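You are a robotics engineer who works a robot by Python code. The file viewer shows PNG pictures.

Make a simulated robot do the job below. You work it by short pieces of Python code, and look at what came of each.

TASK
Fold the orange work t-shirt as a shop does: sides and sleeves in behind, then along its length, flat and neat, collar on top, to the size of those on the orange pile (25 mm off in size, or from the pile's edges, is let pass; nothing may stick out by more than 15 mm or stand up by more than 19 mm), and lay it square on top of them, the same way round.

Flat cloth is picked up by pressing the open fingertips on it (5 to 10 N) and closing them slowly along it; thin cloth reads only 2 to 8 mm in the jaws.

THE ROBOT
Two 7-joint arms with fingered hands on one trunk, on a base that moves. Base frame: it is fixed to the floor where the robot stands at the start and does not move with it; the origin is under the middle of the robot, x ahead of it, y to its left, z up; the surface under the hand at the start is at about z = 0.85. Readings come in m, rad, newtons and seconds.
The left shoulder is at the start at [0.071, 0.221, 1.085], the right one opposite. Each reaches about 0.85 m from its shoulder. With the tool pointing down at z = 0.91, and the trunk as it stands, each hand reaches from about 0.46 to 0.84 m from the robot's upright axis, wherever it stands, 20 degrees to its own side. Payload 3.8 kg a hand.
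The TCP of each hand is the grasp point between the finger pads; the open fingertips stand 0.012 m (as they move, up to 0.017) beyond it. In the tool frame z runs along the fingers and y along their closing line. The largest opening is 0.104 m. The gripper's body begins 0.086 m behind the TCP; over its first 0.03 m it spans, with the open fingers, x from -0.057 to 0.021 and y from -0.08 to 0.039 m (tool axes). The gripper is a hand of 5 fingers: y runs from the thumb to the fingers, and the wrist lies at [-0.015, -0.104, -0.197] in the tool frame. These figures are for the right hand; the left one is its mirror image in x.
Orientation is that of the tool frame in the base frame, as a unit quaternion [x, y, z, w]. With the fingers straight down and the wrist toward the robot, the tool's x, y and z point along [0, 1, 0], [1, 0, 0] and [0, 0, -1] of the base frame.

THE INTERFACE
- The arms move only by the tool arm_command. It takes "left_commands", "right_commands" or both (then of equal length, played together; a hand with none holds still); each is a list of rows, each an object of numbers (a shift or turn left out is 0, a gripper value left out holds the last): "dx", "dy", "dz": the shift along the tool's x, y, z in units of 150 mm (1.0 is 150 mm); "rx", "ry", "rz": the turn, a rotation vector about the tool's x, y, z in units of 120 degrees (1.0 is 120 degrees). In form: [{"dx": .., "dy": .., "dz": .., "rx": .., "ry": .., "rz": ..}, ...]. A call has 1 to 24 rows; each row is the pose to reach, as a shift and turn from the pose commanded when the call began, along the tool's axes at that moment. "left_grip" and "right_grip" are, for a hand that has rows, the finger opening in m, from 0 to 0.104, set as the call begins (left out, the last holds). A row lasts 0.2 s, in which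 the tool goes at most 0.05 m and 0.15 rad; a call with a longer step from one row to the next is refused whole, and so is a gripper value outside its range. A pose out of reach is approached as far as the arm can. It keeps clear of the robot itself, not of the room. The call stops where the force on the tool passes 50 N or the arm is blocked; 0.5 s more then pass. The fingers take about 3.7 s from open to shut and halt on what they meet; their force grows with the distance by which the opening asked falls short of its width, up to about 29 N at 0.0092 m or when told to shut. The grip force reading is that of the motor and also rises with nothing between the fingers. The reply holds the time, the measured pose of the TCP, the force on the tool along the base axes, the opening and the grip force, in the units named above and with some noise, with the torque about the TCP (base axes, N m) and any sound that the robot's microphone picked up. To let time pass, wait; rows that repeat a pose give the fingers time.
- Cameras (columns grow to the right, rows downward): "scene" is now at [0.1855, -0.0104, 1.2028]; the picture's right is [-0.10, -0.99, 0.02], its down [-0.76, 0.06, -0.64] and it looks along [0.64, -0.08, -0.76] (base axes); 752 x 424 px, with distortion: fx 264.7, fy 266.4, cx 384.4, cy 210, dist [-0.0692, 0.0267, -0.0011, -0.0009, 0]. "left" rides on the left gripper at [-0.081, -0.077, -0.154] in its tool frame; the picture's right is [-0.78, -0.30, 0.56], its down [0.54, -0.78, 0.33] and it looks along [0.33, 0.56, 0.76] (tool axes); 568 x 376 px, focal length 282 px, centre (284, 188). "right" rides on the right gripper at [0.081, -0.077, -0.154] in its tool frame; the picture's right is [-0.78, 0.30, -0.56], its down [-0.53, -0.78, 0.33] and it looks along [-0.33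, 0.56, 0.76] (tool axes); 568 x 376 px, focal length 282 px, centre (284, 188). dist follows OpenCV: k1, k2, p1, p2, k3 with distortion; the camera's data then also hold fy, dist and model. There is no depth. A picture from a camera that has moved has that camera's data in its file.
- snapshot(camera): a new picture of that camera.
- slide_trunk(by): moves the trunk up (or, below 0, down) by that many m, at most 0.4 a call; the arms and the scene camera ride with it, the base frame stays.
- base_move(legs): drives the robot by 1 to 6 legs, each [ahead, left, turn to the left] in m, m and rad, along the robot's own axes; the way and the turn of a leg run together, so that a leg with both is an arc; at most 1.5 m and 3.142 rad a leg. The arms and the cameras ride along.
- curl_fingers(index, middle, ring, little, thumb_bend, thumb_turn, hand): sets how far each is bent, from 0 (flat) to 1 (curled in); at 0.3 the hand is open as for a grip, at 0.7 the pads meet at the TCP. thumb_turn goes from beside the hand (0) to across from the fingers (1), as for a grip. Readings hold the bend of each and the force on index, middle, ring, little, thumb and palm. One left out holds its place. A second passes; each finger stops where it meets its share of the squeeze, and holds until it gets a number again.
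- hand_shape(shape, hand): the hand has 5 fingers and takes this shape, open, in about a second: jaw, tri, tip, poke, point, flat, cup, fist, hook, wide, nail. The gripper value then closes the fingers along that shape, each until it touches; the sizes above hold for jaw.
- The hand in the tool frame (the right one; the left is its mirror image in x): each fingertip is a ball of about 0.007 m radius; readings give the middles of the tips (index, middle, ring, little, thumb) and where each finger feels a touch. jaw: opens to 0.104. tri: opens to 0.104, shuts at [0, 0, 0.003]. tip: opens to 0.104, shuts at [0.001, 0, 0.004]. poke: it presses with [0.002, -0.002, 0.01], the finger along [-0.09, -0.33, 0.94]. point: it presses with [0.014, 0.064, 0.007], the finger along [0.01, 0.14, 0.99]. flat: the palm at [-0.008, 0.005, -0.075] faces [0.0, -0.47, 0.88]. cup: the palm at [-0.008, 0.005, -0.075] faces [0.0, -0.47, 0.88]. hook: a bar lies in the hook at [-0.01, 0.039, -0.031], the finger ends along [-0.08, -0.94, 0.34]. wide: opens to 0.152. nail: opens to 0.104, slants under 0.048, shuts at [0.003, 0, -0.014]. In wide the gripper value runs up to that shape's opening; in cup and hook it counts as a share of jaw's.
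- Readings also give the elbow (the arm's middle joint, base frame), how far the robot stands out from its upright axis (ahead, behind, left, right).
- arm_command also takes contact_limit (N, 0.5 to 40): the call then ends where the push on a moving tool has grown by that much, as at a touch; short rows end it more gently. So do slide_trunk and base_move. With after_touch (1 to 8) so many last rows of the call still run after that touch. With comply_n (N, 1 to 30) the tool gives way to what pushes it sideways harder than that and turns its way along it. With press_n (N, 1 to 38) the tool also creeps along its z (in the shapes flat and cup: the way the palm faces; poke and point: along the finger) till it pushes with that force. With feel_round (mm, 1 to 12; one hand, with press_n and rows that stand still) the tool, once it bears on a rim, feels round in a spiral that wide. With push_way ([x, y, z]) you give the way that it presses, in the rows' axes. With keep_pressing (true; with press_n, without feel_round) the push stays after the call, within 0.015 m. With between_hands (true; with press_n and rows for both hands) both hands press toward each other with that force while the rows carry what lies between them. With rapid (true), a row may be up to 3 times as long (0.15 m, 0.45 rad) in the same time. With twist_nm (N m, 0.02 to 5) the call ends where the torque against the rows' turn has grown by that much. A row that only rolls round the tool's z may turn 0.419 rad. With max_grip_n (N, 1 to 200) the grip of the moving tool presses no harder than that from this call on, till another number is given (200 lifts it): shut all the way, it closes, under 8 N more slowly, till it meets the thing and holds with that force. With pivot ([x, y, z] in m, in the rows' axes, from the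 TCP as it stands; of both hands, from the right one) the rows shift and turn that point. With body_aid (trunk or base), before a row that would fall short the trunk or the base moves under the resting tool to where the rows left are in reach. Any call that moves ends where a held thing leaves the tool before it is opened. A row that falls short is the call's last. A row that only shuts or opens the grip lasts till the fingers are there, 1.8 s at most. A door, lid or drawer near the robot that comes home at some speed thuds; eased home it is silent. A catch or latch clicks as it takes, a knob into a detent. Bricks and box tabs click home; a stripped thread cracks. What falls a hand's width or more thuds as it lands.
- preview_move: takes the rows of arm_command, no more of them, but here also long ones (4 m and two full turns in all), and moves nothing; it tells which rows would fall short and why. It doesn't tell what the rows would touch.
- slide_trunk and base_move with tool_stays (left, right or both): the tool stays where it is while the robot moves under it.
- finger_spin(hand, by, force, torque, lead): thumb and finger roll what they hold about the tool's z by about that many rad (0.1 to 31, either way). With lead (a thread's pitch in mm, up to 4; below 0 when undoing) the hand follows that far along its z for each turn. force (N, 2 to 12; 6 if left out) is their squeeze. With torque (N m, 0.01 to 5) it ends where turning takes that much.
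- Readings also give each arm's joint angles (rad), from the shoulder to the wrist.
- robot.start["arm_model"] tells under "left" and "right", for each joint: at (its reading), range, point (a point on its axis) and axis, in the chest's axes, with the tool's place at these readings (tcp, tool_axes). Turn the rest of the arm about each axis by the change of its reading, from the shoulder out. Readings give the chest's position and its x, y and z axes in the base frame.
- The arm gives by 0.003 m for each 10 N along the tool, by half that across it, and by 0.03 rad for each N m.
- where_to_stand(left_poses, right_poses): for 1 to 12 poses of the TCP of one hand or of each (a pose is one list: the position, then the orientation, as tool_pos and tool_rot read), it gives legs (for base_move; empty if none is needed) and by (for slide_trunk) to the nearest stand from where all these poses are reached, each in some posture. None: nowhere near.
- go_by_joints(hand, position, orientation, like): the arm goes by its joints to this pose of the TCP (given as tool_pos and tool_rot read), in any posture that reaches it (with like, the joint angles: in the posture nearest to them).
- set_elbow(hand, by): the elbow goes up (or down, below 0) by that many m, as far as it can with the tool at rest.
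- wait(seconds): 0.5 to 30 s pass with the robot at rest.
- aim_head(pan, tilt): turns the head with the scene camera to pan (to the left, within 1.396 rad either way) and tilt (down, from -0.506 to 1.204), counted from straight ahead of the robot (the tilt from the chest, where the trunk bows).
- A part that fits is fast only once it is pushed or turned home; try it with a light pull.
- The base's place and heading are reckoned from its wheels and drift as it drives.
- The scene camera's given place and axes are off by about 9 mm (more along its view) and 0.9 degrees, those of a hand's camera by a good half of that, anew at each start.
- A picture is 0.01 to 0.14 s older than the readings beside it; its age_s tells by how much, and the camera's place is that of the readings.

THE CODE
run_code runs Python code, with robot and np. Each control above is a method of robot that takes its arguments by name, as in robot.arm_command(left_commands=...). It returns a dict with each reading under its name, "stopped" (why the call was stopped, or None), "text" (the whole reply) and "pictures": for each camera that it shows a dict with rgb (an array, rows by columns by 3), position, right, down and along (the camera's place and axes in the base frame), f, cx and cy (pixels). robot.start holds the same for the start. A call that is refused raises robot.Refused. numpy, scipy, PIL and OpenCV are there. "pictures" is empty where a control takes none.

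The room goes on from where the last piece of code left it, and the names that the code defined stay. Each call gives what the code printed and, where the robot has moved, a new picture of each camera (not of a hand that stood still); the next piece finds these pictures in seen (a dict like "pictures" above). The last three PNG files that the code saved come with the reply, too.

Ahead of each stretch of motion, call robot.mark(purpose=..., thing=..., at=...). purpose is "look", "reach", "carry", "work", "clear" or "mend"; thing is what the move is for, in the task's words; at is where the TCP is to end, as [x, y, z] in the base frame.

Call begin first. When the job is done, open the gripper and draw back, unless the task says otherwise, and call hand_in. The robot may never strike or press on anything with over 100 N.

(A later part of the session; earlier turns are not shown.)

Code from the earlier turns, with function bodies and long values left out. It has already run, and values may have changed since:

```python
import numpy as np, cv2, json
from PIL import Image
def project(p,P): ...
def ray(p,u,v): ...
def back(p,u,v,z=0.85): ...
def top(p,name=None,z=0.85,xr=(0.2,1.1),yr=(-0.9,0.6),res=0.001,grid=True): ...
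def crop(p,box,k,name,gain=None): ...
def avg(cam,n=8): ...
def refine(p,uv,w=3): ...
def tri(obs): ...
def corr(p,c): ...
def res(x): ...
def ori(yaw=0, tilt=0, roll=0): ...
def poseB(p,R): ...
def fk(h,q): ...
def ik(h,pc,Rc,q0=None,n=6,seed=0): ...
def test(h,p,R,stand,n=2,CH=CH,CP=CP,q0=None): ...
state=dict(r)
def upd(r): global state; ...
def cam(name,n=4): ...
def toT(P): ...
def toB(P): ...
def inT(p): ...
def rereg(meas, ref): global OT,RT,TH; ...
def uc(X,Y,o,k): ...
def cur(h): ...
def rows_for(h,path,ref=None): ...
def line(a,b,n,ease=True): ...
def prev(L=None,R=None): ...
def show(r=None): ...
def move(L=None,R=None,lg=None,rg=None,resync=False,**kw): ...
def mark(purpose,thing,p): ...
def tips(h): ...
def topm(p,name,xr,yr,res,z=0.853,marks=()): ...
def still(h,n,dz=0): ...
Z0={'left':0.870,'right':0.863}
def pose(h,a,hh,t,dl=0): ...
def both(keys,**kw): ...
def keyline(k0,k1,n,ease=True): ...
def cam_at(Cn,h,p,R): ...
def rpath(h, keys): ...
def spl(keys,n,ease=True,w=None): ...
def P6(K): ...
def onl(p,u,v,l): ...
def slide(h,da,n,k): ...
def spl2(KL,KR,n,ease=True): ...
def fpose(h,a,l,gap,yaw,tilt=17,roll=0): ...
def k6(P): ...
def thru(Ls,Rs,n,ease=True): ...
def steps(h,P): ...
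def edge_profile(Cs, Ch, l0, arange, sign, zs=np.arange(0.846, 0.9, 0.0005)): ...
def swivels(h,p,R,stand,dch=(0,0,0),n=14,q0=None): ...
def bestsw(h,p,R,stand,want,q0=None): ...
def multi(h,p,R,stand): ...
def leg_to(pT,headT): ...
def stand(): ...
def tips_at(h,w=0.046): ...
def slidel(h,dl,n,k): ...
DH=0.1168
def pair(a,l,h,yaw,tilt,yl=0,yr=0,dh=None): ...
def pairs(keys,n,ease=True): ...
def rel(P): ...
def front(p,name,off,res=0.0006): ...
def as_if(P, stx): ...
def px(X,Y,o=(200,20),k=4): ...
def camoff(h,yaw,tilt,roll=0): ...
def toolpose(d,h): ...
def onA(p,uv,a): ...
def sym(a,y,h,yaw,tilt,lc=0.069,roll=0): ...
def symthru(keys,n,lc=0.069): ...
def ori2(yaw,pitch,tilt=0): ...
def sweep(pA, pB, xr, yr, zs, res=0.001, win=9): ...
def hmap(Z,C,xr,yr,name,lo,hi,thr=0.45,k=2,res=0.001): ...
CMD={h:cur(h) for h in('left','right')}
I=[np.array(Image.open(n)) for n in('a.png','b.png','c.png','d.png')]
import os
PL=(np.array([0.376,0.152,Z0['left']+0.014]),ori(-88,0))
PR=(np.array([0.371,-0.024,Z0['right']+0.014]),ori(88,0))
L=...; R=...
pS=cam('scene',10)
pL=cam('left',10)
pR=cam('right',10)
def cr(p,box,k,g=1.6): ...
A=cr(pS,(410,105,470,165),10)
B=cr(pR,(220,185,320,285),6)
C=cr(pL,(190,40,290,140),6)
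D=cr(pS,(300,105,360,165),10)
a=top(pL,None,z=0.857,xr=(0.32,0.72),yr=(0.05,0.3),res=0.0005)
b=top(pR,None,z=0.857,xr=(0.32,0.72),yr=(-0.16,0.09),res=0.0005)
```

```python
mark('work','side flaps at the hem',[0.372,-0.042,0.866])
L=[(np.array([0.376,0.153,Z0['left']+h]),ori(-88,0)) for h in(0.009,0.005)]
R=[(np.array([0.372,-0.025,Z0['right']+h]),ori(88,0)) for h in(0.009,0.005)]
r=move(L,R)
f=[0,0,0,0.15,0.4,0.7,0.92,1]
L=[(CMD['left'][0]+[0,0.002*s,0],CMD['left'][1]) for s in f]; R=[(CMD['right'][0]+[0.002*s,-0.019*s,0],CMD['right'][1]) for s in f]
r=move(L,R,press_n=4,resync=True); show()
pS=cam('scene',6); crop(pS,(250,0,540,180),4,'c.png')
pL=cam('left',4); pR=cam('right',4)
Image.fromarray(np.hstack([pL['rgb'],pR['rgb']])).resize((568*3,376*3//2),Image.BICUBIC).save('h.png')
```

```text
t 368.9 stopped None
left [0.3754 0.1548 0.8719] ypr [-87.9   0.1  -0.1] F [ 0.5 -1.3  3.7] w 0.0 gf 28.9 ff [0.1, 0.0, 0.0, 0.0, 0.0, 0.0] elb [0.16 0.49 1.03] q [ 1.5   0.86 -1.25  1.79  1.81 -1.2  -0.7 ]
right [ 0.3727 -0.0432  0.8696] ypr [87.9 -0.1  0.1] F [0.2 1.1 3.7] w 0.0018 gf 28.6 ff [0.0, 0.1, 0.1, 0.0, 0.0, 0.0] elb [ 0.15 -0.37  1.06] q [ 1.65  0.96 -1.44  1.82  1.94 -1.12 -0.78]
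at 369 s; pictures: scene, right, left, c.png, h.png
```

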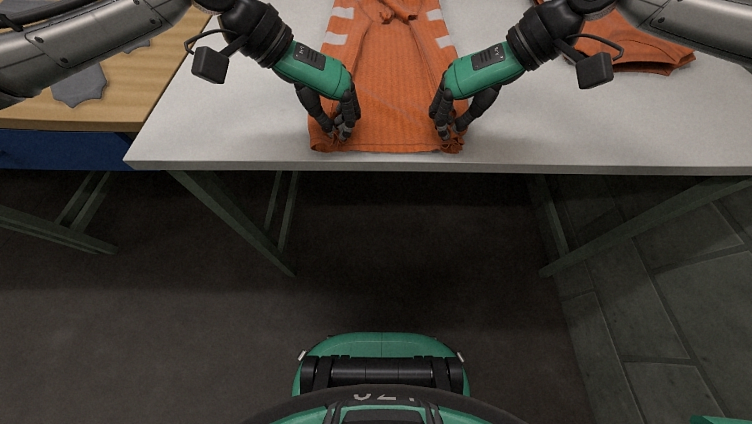

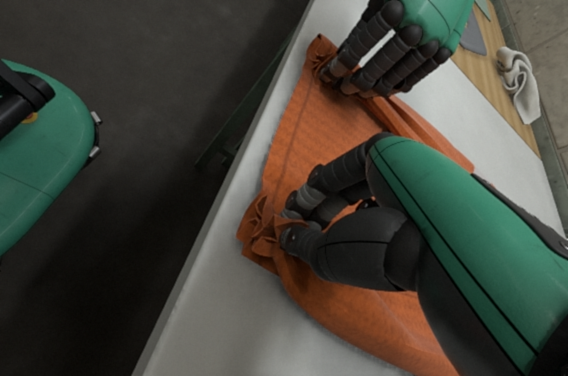

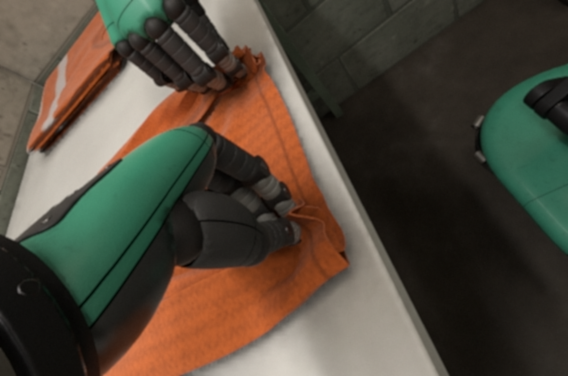

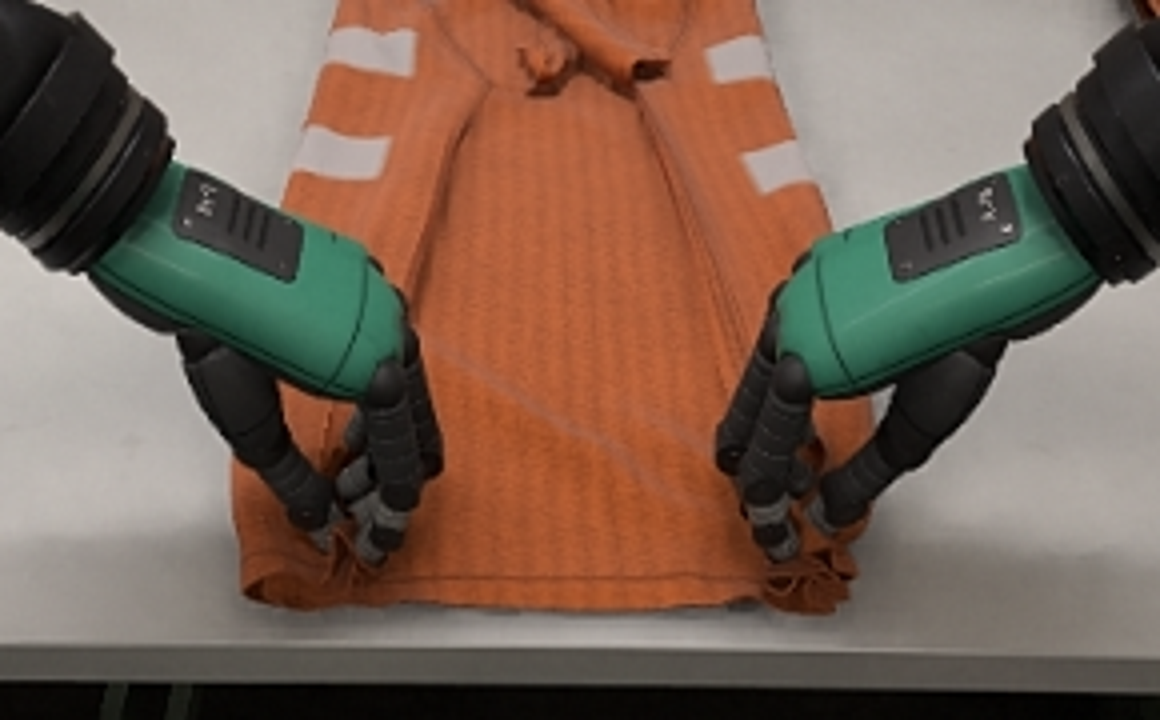

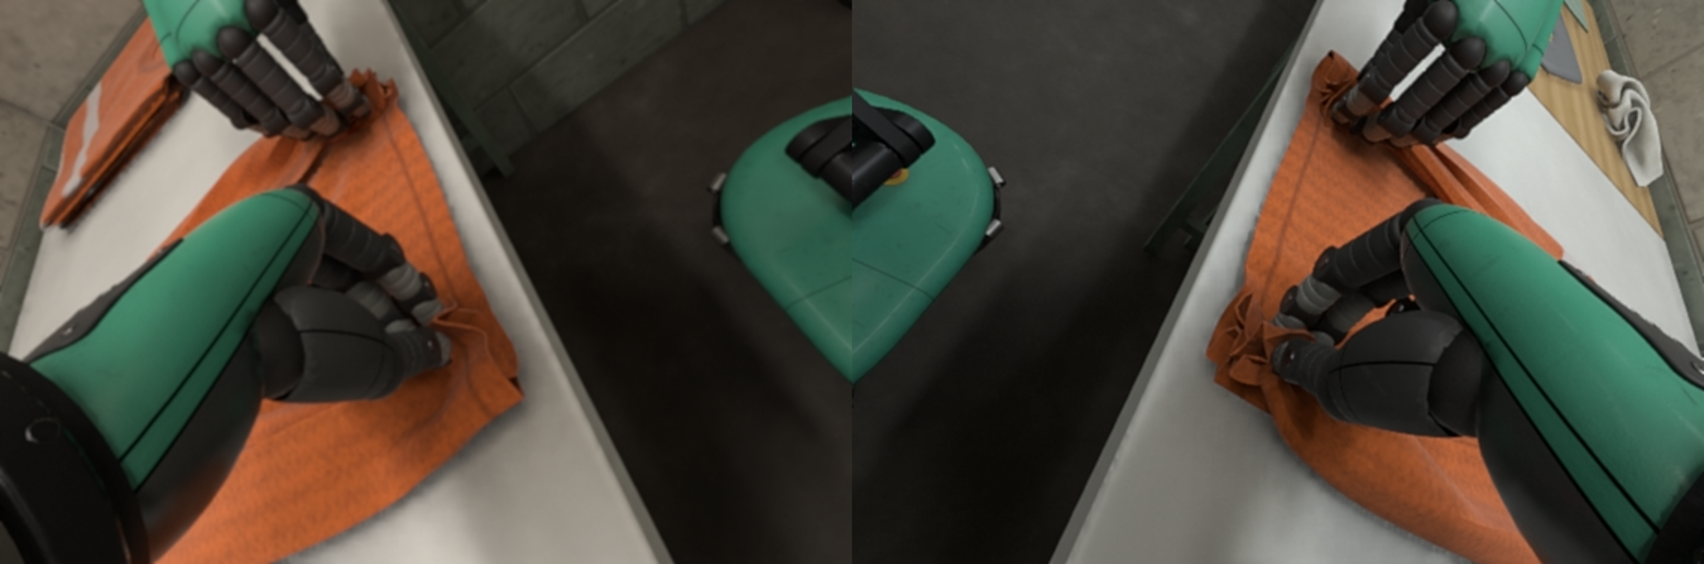

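```python
f=[min(1,(i+0.7)/8.2) for i in range(9)]
L=[(CMD['left'][0]+[0,-0.0225*s,0],CMD['left'][1]) for s in f]; R=[(CMD['right'][0]+[0,0.021*s,0],CMD['right'][1]) for s in f]
r=move(L,R,lg=0.046,rg=0.046,press_n=3,resync=True); show()
pS=cam('scene',6); crop(pS,(250,0,540,180),4,'c.png')
pL=cam('left',4); pR=cam('right',4)
Image.fromarray(np.hstack([pL['rgb'],pR['rgb']])).resize((568*3,376*3//2),Image.BICUBIC).save('h.png')
```

```text
t 371.3 stopped None
left [0.3757 0.1323 0.869 ] ypr [-87.8   0.   -0.2] F [-0.  -0.4  5.5] w 0.0213 gf 1.4 ff [0.1, 0.0, 0.0, 0.0, 0.0, 0.0] elb [0.17 0.48 1.03] q [ 1.51  0.8  -1.26  1.78  1.78 -1.18 -0.65]
right [ 0.3728 -0.0234  0.8639] ypr [87.9 -0.2 -0. ] F [ 0.8 -0.3  2.2] w 0.0465 gf 0.0 ff [0.0, 0.0, 0.0, 0.1, 0.0, 0.0] elb [ 0.16 -0.37  1.05] q [ 1.64  0.92 -1.45  1.82  1.9  -1.09 -0.74]
at 372 s; pictures: scene, right, left, c.png, h.png
```

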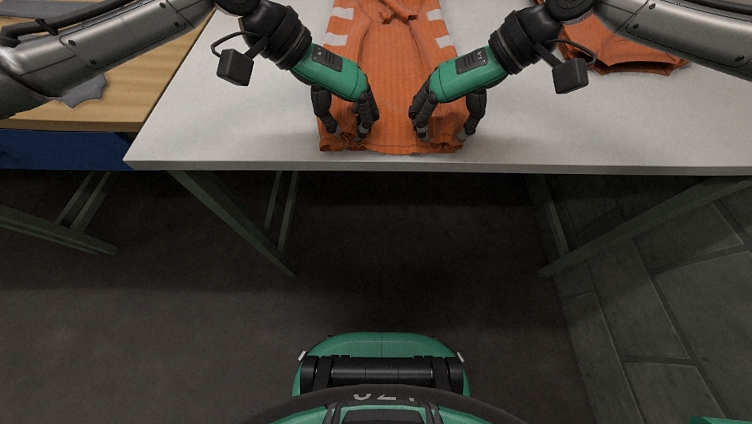

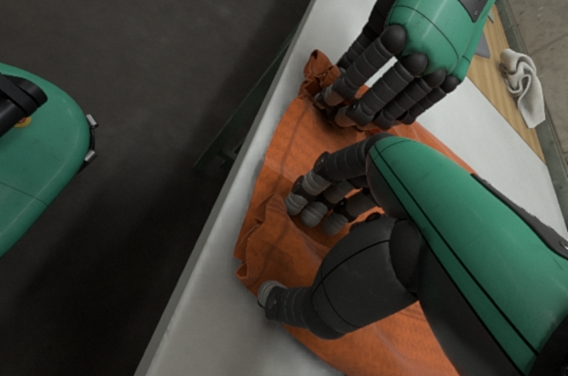

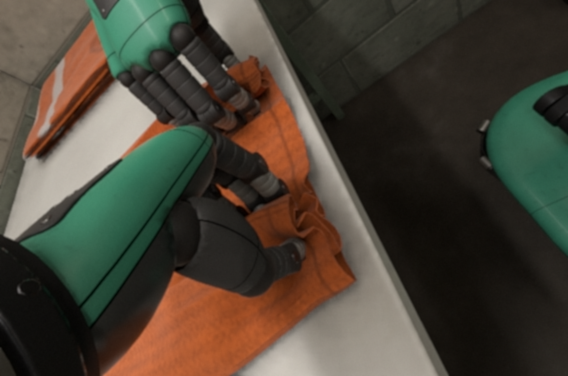

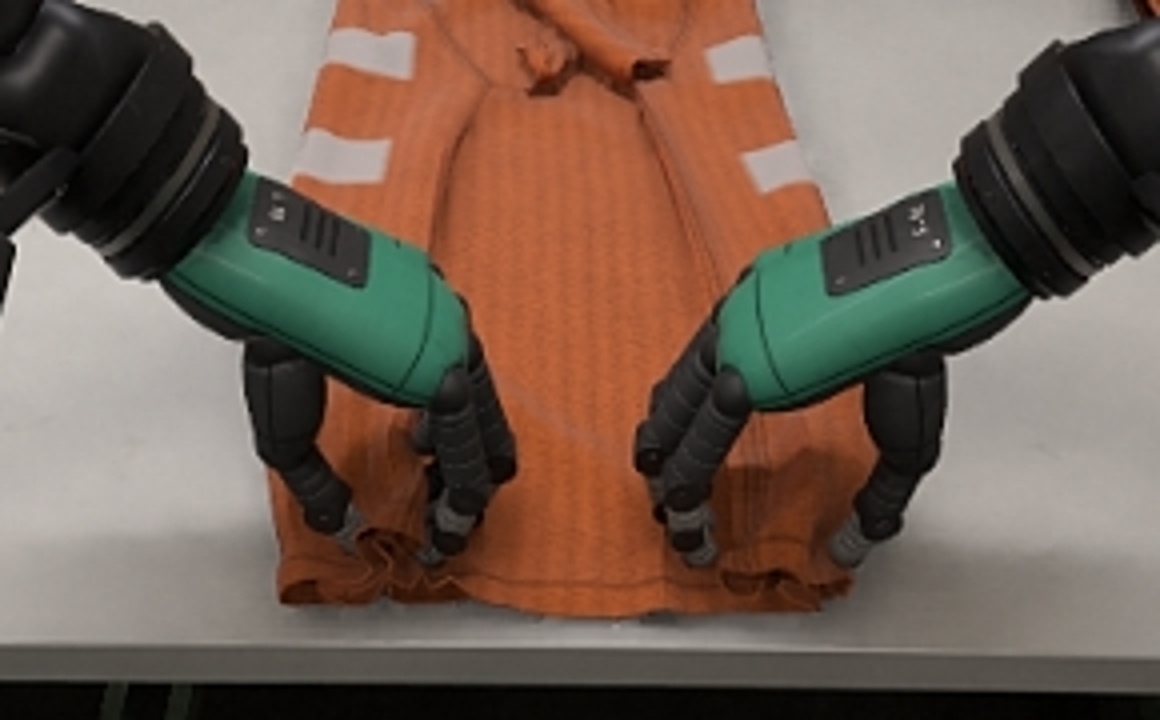

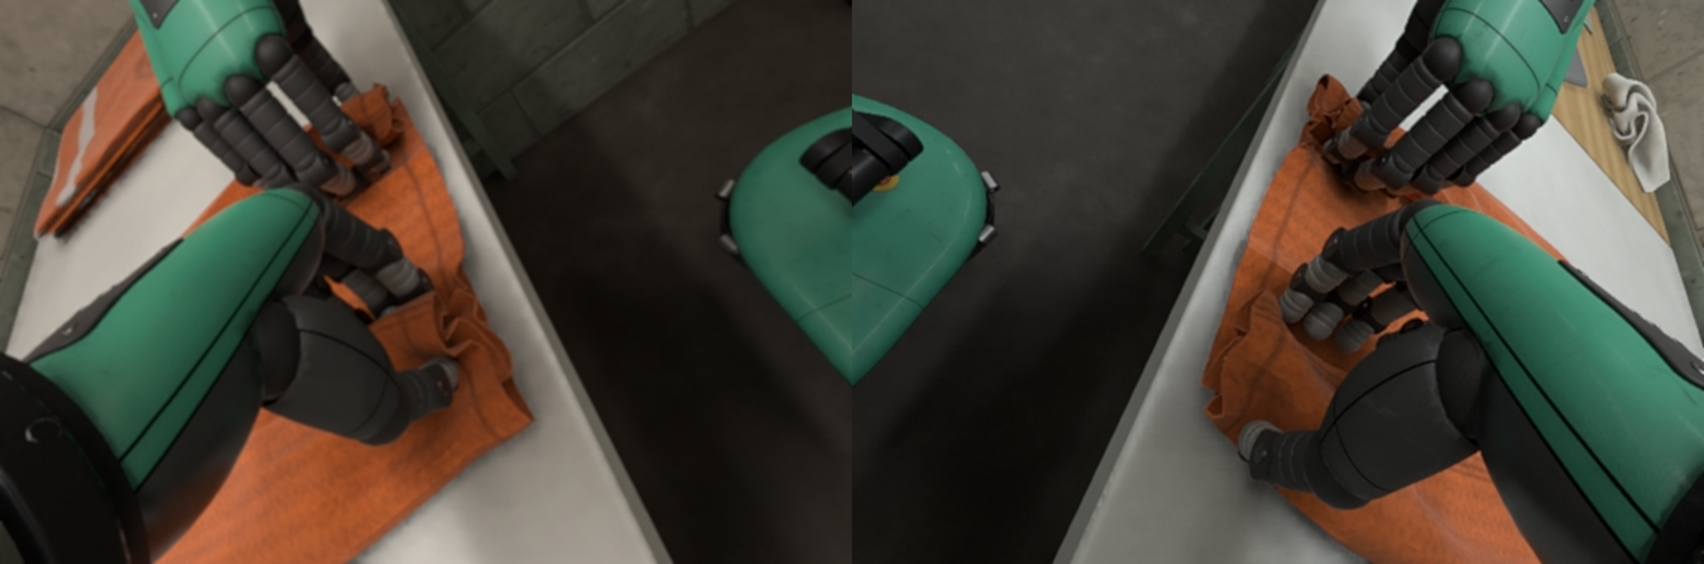

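```python
r=robot.snapshot(camera='left'); print([k for k in r.keys()])
print(r['text'][:1500])
pS=cam('scene',8); pL=cam('left',8)
A=cr(pS,(305,105,385,165),10); B=cr(pL,(220,150,360,290),5)[:600,:600]
Image.fromarray(np.hstack([A,B])).save('h.png')
top(pS,'s.png',z=0.857,xr=(0.3,0.86),yr=(-0.2,0.32),res=0.0006)
print(state['left_fingertips'],state['left_gripper_width'])
```

```text
['stopped', 'text', 'taken', 'pictures']
taken
[[-0.0059, 0.0168, 0.0033], [0.0108, 0.0172, 0.0019], [0.0286, 0.0135, 0.0005], [0.0427, 0.0159, -0.0115], [-0.0022, -0.0111, 0.0014]] 0.0213
at 372 s; pictures: h.png, s.png
```

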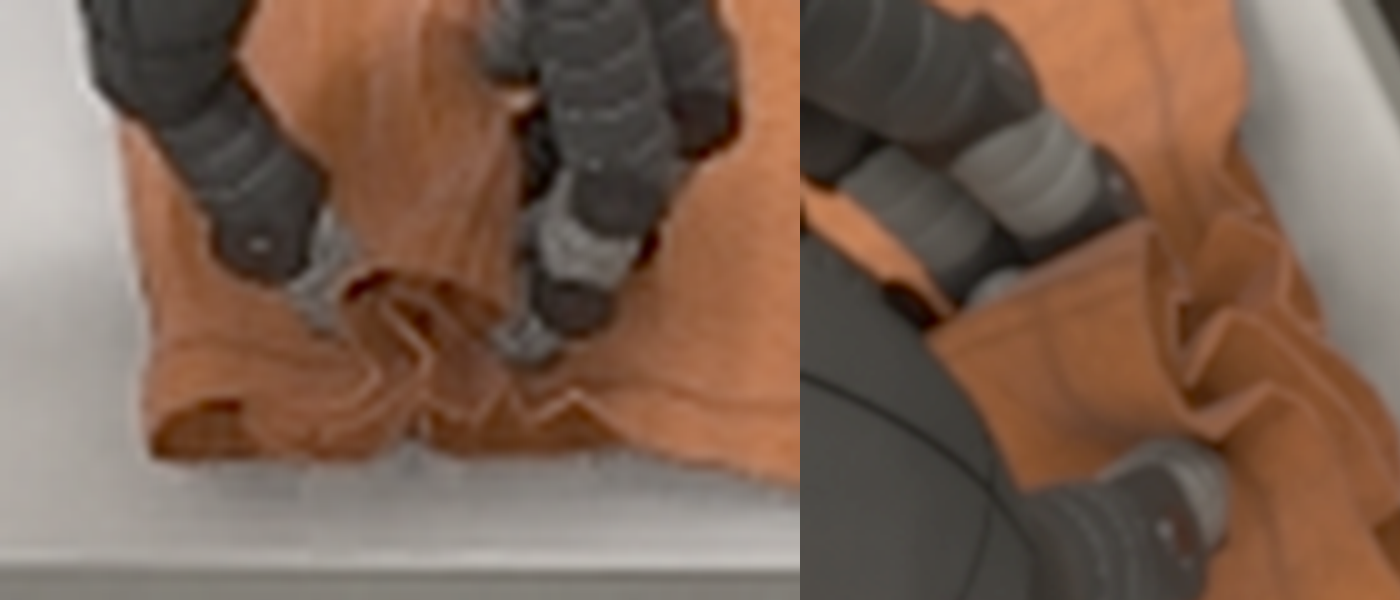

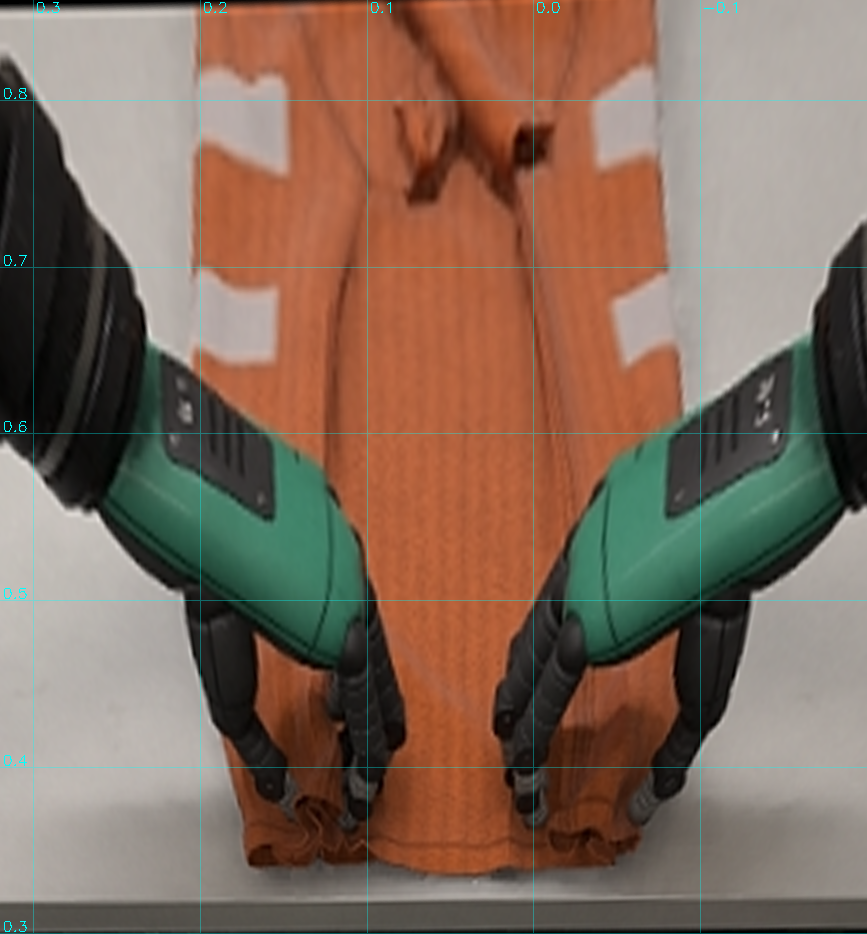

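```python
mark('mend','left hem corner',[0.376,0.155,0.872])
f=[0.1,0.35,0.65,0.9,1]
L=[(CMD['left'][0]+[0,0.022*s,0.0005],CMD['left'][1]) for s in f]; R=still('right',5)
r=move(L,R,press_n=3,resync=True); show(); print(tips('left').round(3))
pS=cam('scene',8); pL=cam('left',8)
A=cr(pS,(300,105,380,165),10); B=cr(pL,(220,150,360,290),5)[:600,:600]
Image.fromarray(np.hstack([A,B])).save('h.png')
top(pS,'s.png',z=0.857,xr=(0.3,0.86),yr=(-0.2,0.32),res=0.0006)
```

```text
t 373.1 stopped None
left [0.3757 0.1545 0.8704] ypr [-87.8  -0.1  -0.1] F [ 0.3 -2.1  2.5] w 0.0198 gf 0.1 ff [0.0, 0.1, 0.0, 0.0, 0.0, 0.0] elb [0.16 0.49 1.03] q [ 1.49  0.85 -1.24  1.79  1.8  -1.2  -0.7 ]
right [ 0.3728 -0.0234  0.8638] ypr [87.9 -0.1  0.1] F [0.7 0.1 3.4] w 0.0471 gf 0.1 ff [0.0, 0.0, 0.0, 0.0, 0.0, 0.0] elb [ 0.16 -0.37  1.05] q [ 1.64  0.92 -1.45  1.82  1.9  -1.09 -0.74]
[[0.371 0.137 0.866]
 [0.387 0.138 0.867]
 [0.403 0.142 0.87 ]
 [0.42  0.141 0.882]
 [0.376 0.168 0.868]]
at 373 s; pictures: scene, left, h.png, s.png
```

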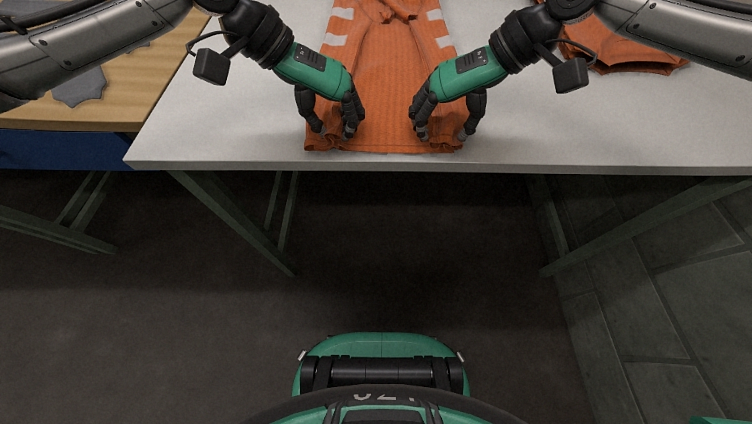

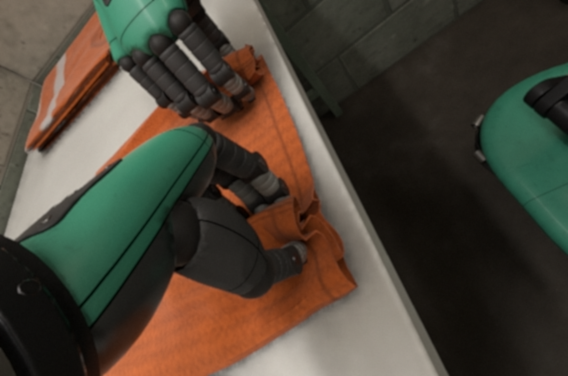

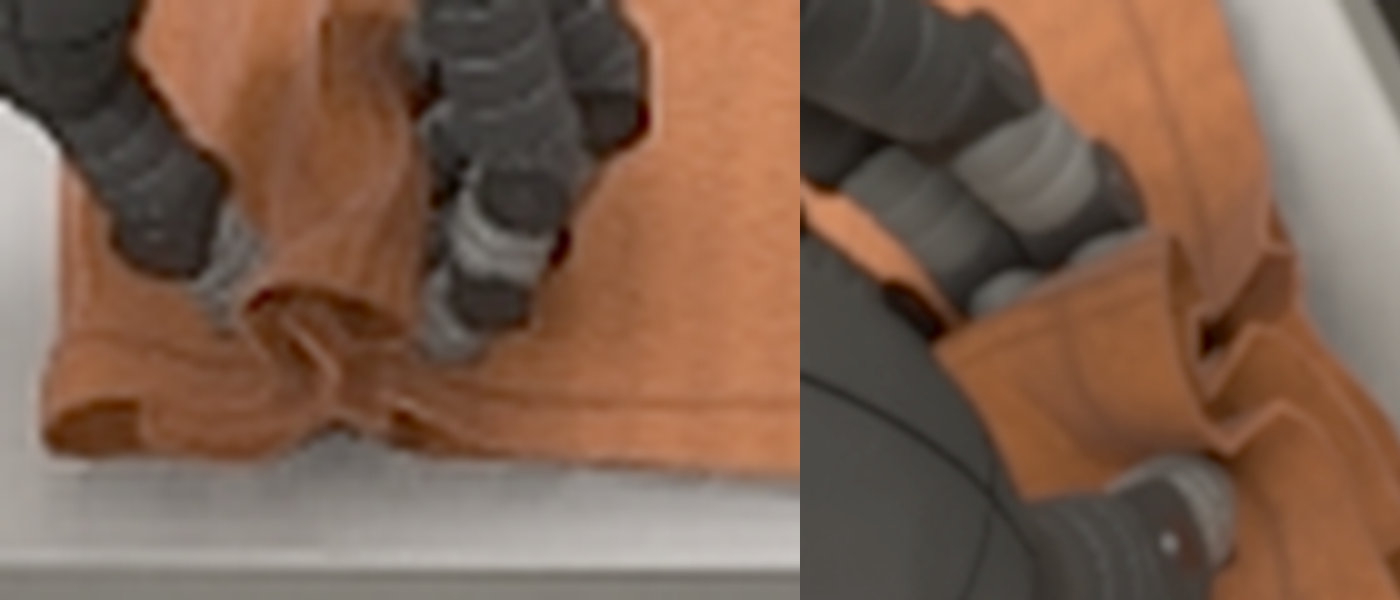

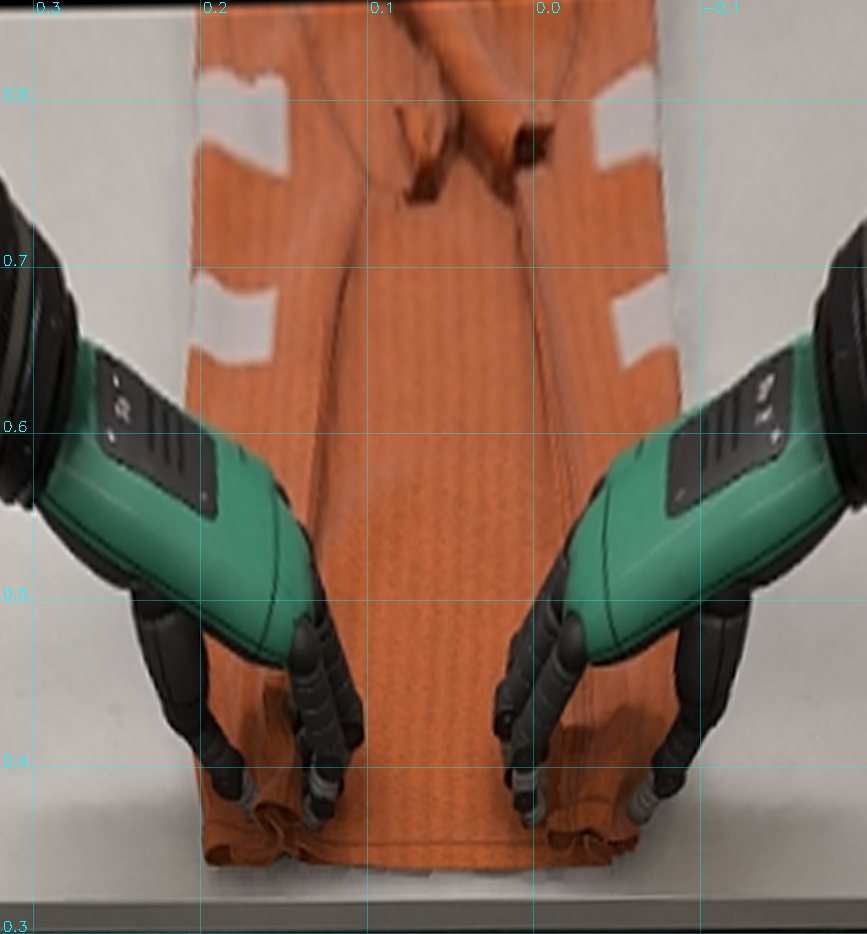

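```python
f=[0.1,0.3,0.5,0.7,0.9,1]
L=[(CMD['left'][0]+[0,-0.009*s,0.0005],CMD['left'][1]) for s in f]; R=still('right',6)
r=move(L,R,lg=0.05,press_n=1.8,resync=True); show(); print(tips('left').round(3))
pS=cam('scene',8); pL=cam('left',8)
A=cr(pS,(300,105,380,165),10); B=cr(pL,(220,150,360,290),5)[:600,:600]
Image.fromarray(np.hstack([A,B])).save('h.png')
top(pS,'s.png',z=0.857,xr=(0.3,0.86),yr=(-0.2,0.32),res=0.0006)
```

```text
t 375.0 stopped None
left [0.3758 0.1464 0.8702] ypr [-87.8  -0.2  -0.3] F [-0.1 -0.1  2.3] w 0.0456 gf 5.5 ff [0.0, 0.1, 0.0, 0.1, 0.0, 0.0] elb [0.16 0.49 1.03] q [ 1.5   0.83 -1.24  1.78  1.79 -1.2  -0.68]
right [ 0.3728 -0.0232  0.8643] ypr [88.  -0.1  0.1] F [0.2 0.2 1.7] w 0.0468 gf 0.1 ff [0.0, 0.0, 0.0, 0.1, 0.0, 0.1] elb [ 0.16 -0.37  1.05] q [ 1.64  0.92 -1.45  1.82  1.9  -1.1  -0.74]
[[0.371 0.118 0.865]
 [0.388 0.117 0.866]
 [0.405 0.12  0.869]
 [0.42  0.119 0.882]
 [0.373 0.176 0.867]]
at 375 s; pictures: scene, left, h.png, s.png
```

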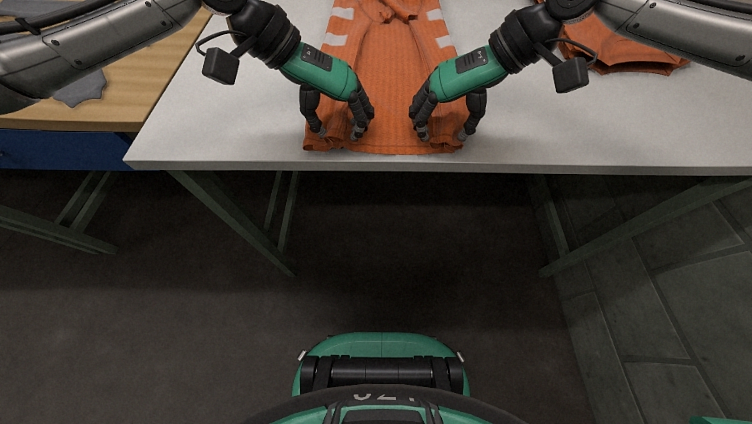

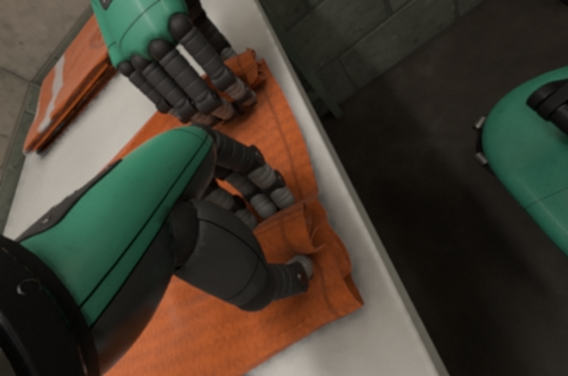

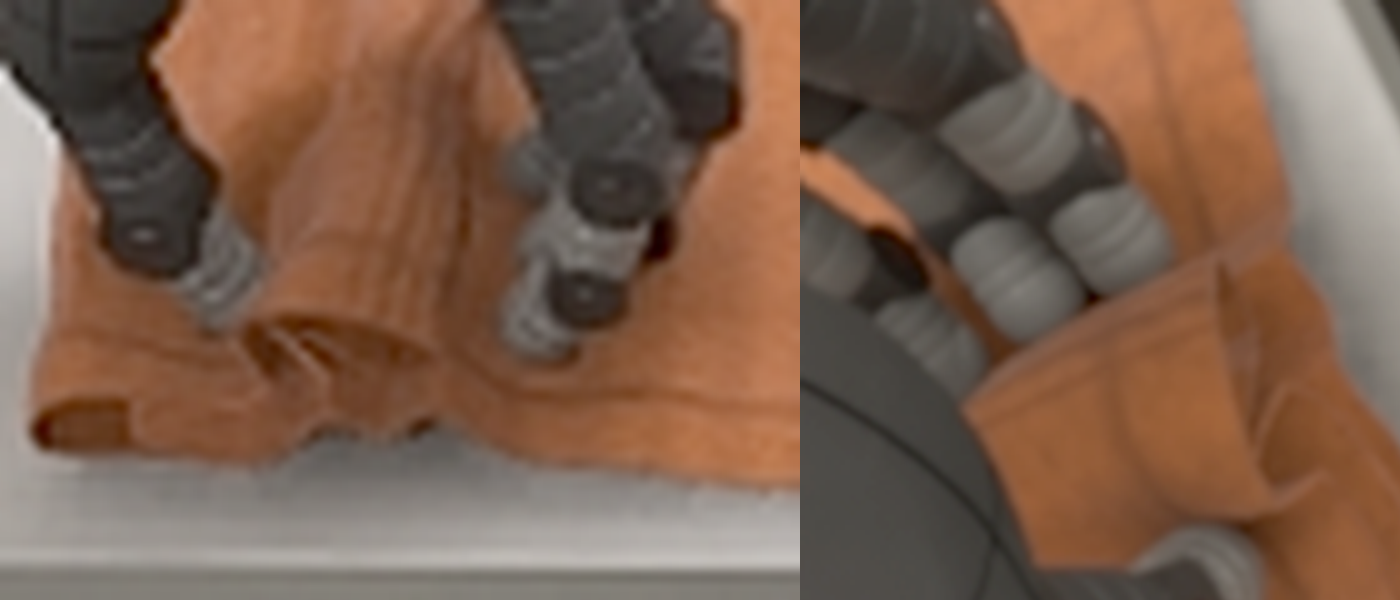

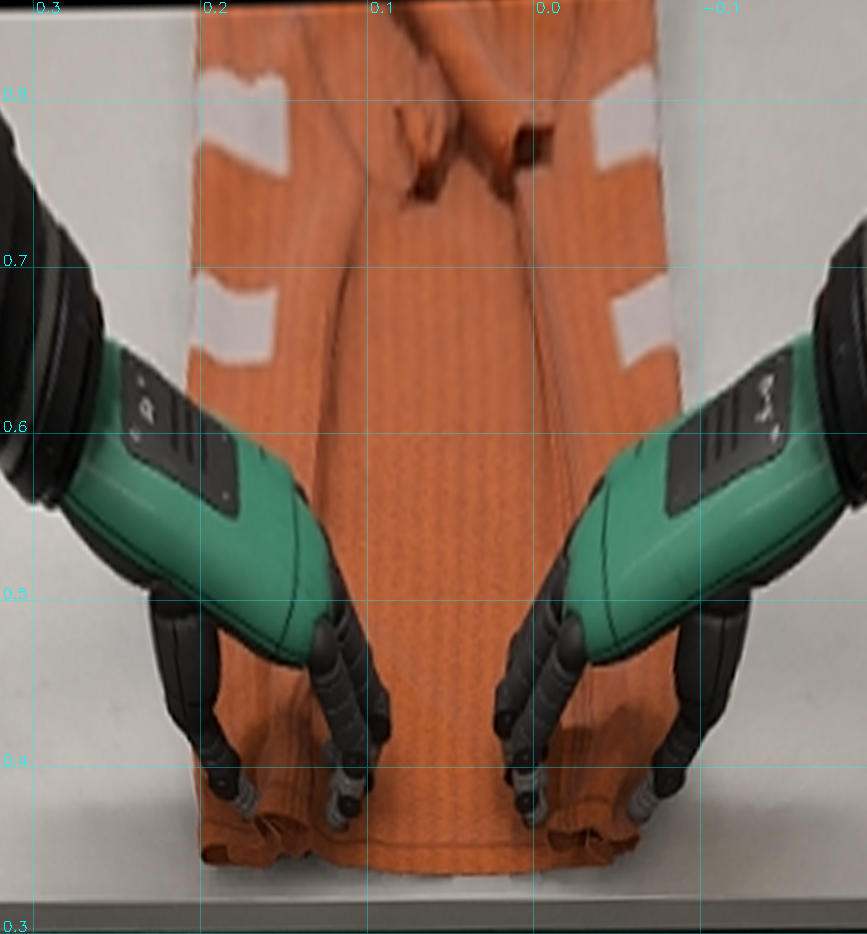

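```python
print(stand(), DH)
for a,y,yaw,tilt in [(0.372,0.097,15,0),(0.372,0.097,20,0),(0.372,0.097,25,0),(0.372,0.097,30,0),(0.372,0.097,20,-8)]:
    K=[(0.376,0.085,0.04,80,0),(0.374,0.092,0.06,50,0),(a,y,0.045,yaw,tilt),(a,y,0.002,yaw,tilt)]
    L,R=symthru(K,20,0.066)
    print(a,y,yaw,tilt,prev(L,R)[:420].replace('\n',' | '))
```

```text
(-0.11582168124573174, 0.06658369611143838, 0.7533392211321014) 0.1168
0.372 0.097 15 0 every row is in reach | left fingertips at the last pose, as now bent (base frame): [[0.423, 0.001, 0.868], [0.434, 0.013, 0.867], [0.441, 0.029, 0.871], [0.451, 0.04, 0.883], [0.386, 0.035, 0.869]] | right fingertips at the last pose, as now bent (base frame): [[0.368, -0.158, 0.861], [0.366, -0.175, 0.861], [0.366, -0.192, 0.864], [0.365, -0.207, 0.877], [0.307, -0.157, 0.861]]
0.372 0.097 20 0 every row is in reach | left fingertips at the last pose, as now bent (base frame): [[0.421, -0.001, 0.868], [0.434, 0.011, 0.867], [0.442, 0.026, 0.871], [0.453, 0.036, 0.883], [0.387, 0.037, 0.869]] | right fingertips at the last pose, as now bent (base frame): [[0.368, -0.155, 0.861], [0.367, -0.172, 0.861], [0.368, -0.189, 0.864], [0.369, -0.204, 0.877], [0.307, -0.16, 0.861]]
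0.372 0.097 25 0 every row is in reach | left fingertips at the last pose, as now bent (base frame): [[0.419, -0.002, 0.868], [0.433, 0.009, 0.867], [0.442, 0.023, 0.871], [0.454, 0.032, 0.883], [0.389, 0.038, 0.869]] | right fingertips at the last pose, as now bent (base frame): [[0.367, -0.152, 0.861], [0.368, -0.169, 0.861], [0.371, -0.186, 0.864], [0.373, -0.201, 0.877], [0.307, -0.163, 0.861]]
0.372 0.097 30 0 every row is in reach | left fingertips at the last pose, as now bent (base frame): [[0.417, -0.003, 0.868], [0.431, 0.006, 0.867], [0.442, 0.02, 0.871], [0.455, 0.028, 0.883], [0.39, 0.04, 0.869]] | right fingertips at the last pose, as now bent (base frame): [[0.366, -0.15, 0.861], [0.369, -0.167, 0.861], [0.373, -0.183, 0.864], [0.376, -0.198, 0.877], [0.307, -0.166, 0.861]]
0.372 0.097 20 -8 every row is in reach | left fingertips at the last pose, as now bent (base frame): [[0.42, 0.0, 0.864], [0.433, 0.011, 0.863], [0.441, 0.027, 0.868], [0.454, 0.035, 0.879], [0.387, 0.037, 0.872]] | right fingertips at the last pose, as now bent (base frame): [[0.367, -0.155, 0.856], [0.367, -0.172, 0.856], [0.368, -0.189, 0.859], [0.37, -0.204, 0.872], [0.306, -0.16, 0.866]]
at 375 s; pictures: scene
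```

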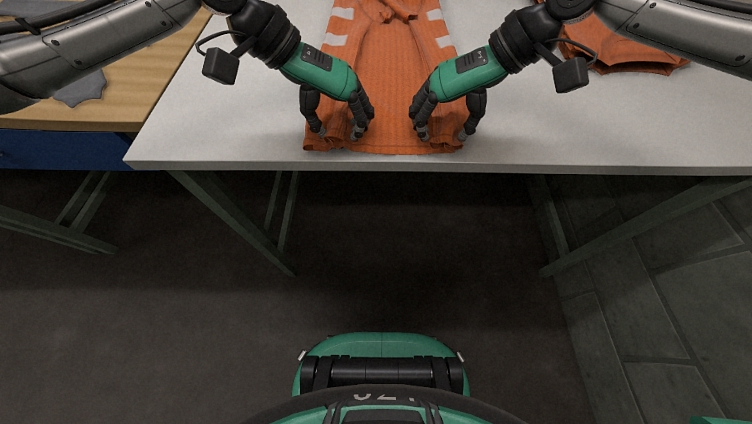

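```python
mark('clear','orange work t-shirt',[0.376,0.152,0.915])
L,R=thru([(CMD['left'][0]+[0,0,0.02],CMD['left'][1]),(np.array([0.376,0.152,Z0['left']+0.05]),ori(-80,0))],[(CMD['right'][0]+[0,0,0.02],CMD['right'][1]),(np.array([0.374,-0.026,Z0['right']+0.05]),ori(80,0))],4)
r=move(L,R); show()
pS=cam('scene',8); pL=cam('left',6); pR=cam('right',6)
Image.fromarray(cr(pS,(285,60,485,170),7,1.4)).save('c.png')
Image.fromarray(np.hstack([pL['rgb'],pR['rgb']])).resize((568*3,376*3//2),Image.BICUBIC).save('h.png')
top(pS,'s.png',z=0.857,xr=(0.3,0.86),yr=(-0.2,0.32),res=0.0006)
```

```text
t 376.8 stopped None
left [0.3761 0.1518 0.9189] ypr [-79.9  -0.1  -0.1] F [-0.2 -0.6 -0.3] w 0.048 gf 0.0 ff [0.0, 0.1, 0.0, 0.1, 0.1, 0.0] elb [0.16 0.5  1.04] q [ 1.56  0.87 -1.2   1.85  1.77 -1.22 -0.48]
right [ 0.3742 -0.0262  0.913 ] ypr [80.   0.  -0.1] F [0.7 0.2 0.1] w 0.0465 gf 0.1 ff [0.0, 0.0, 0.0, 0.0, 0.0, 0.1] elb [ 0.15 -0.37  1.07] q [ 1.72  0.96 -1.4   1.88  1.87 -1.12 -0.53]
at 377 s; pictures: scene, right, left, c.png, h.png, s.png
```

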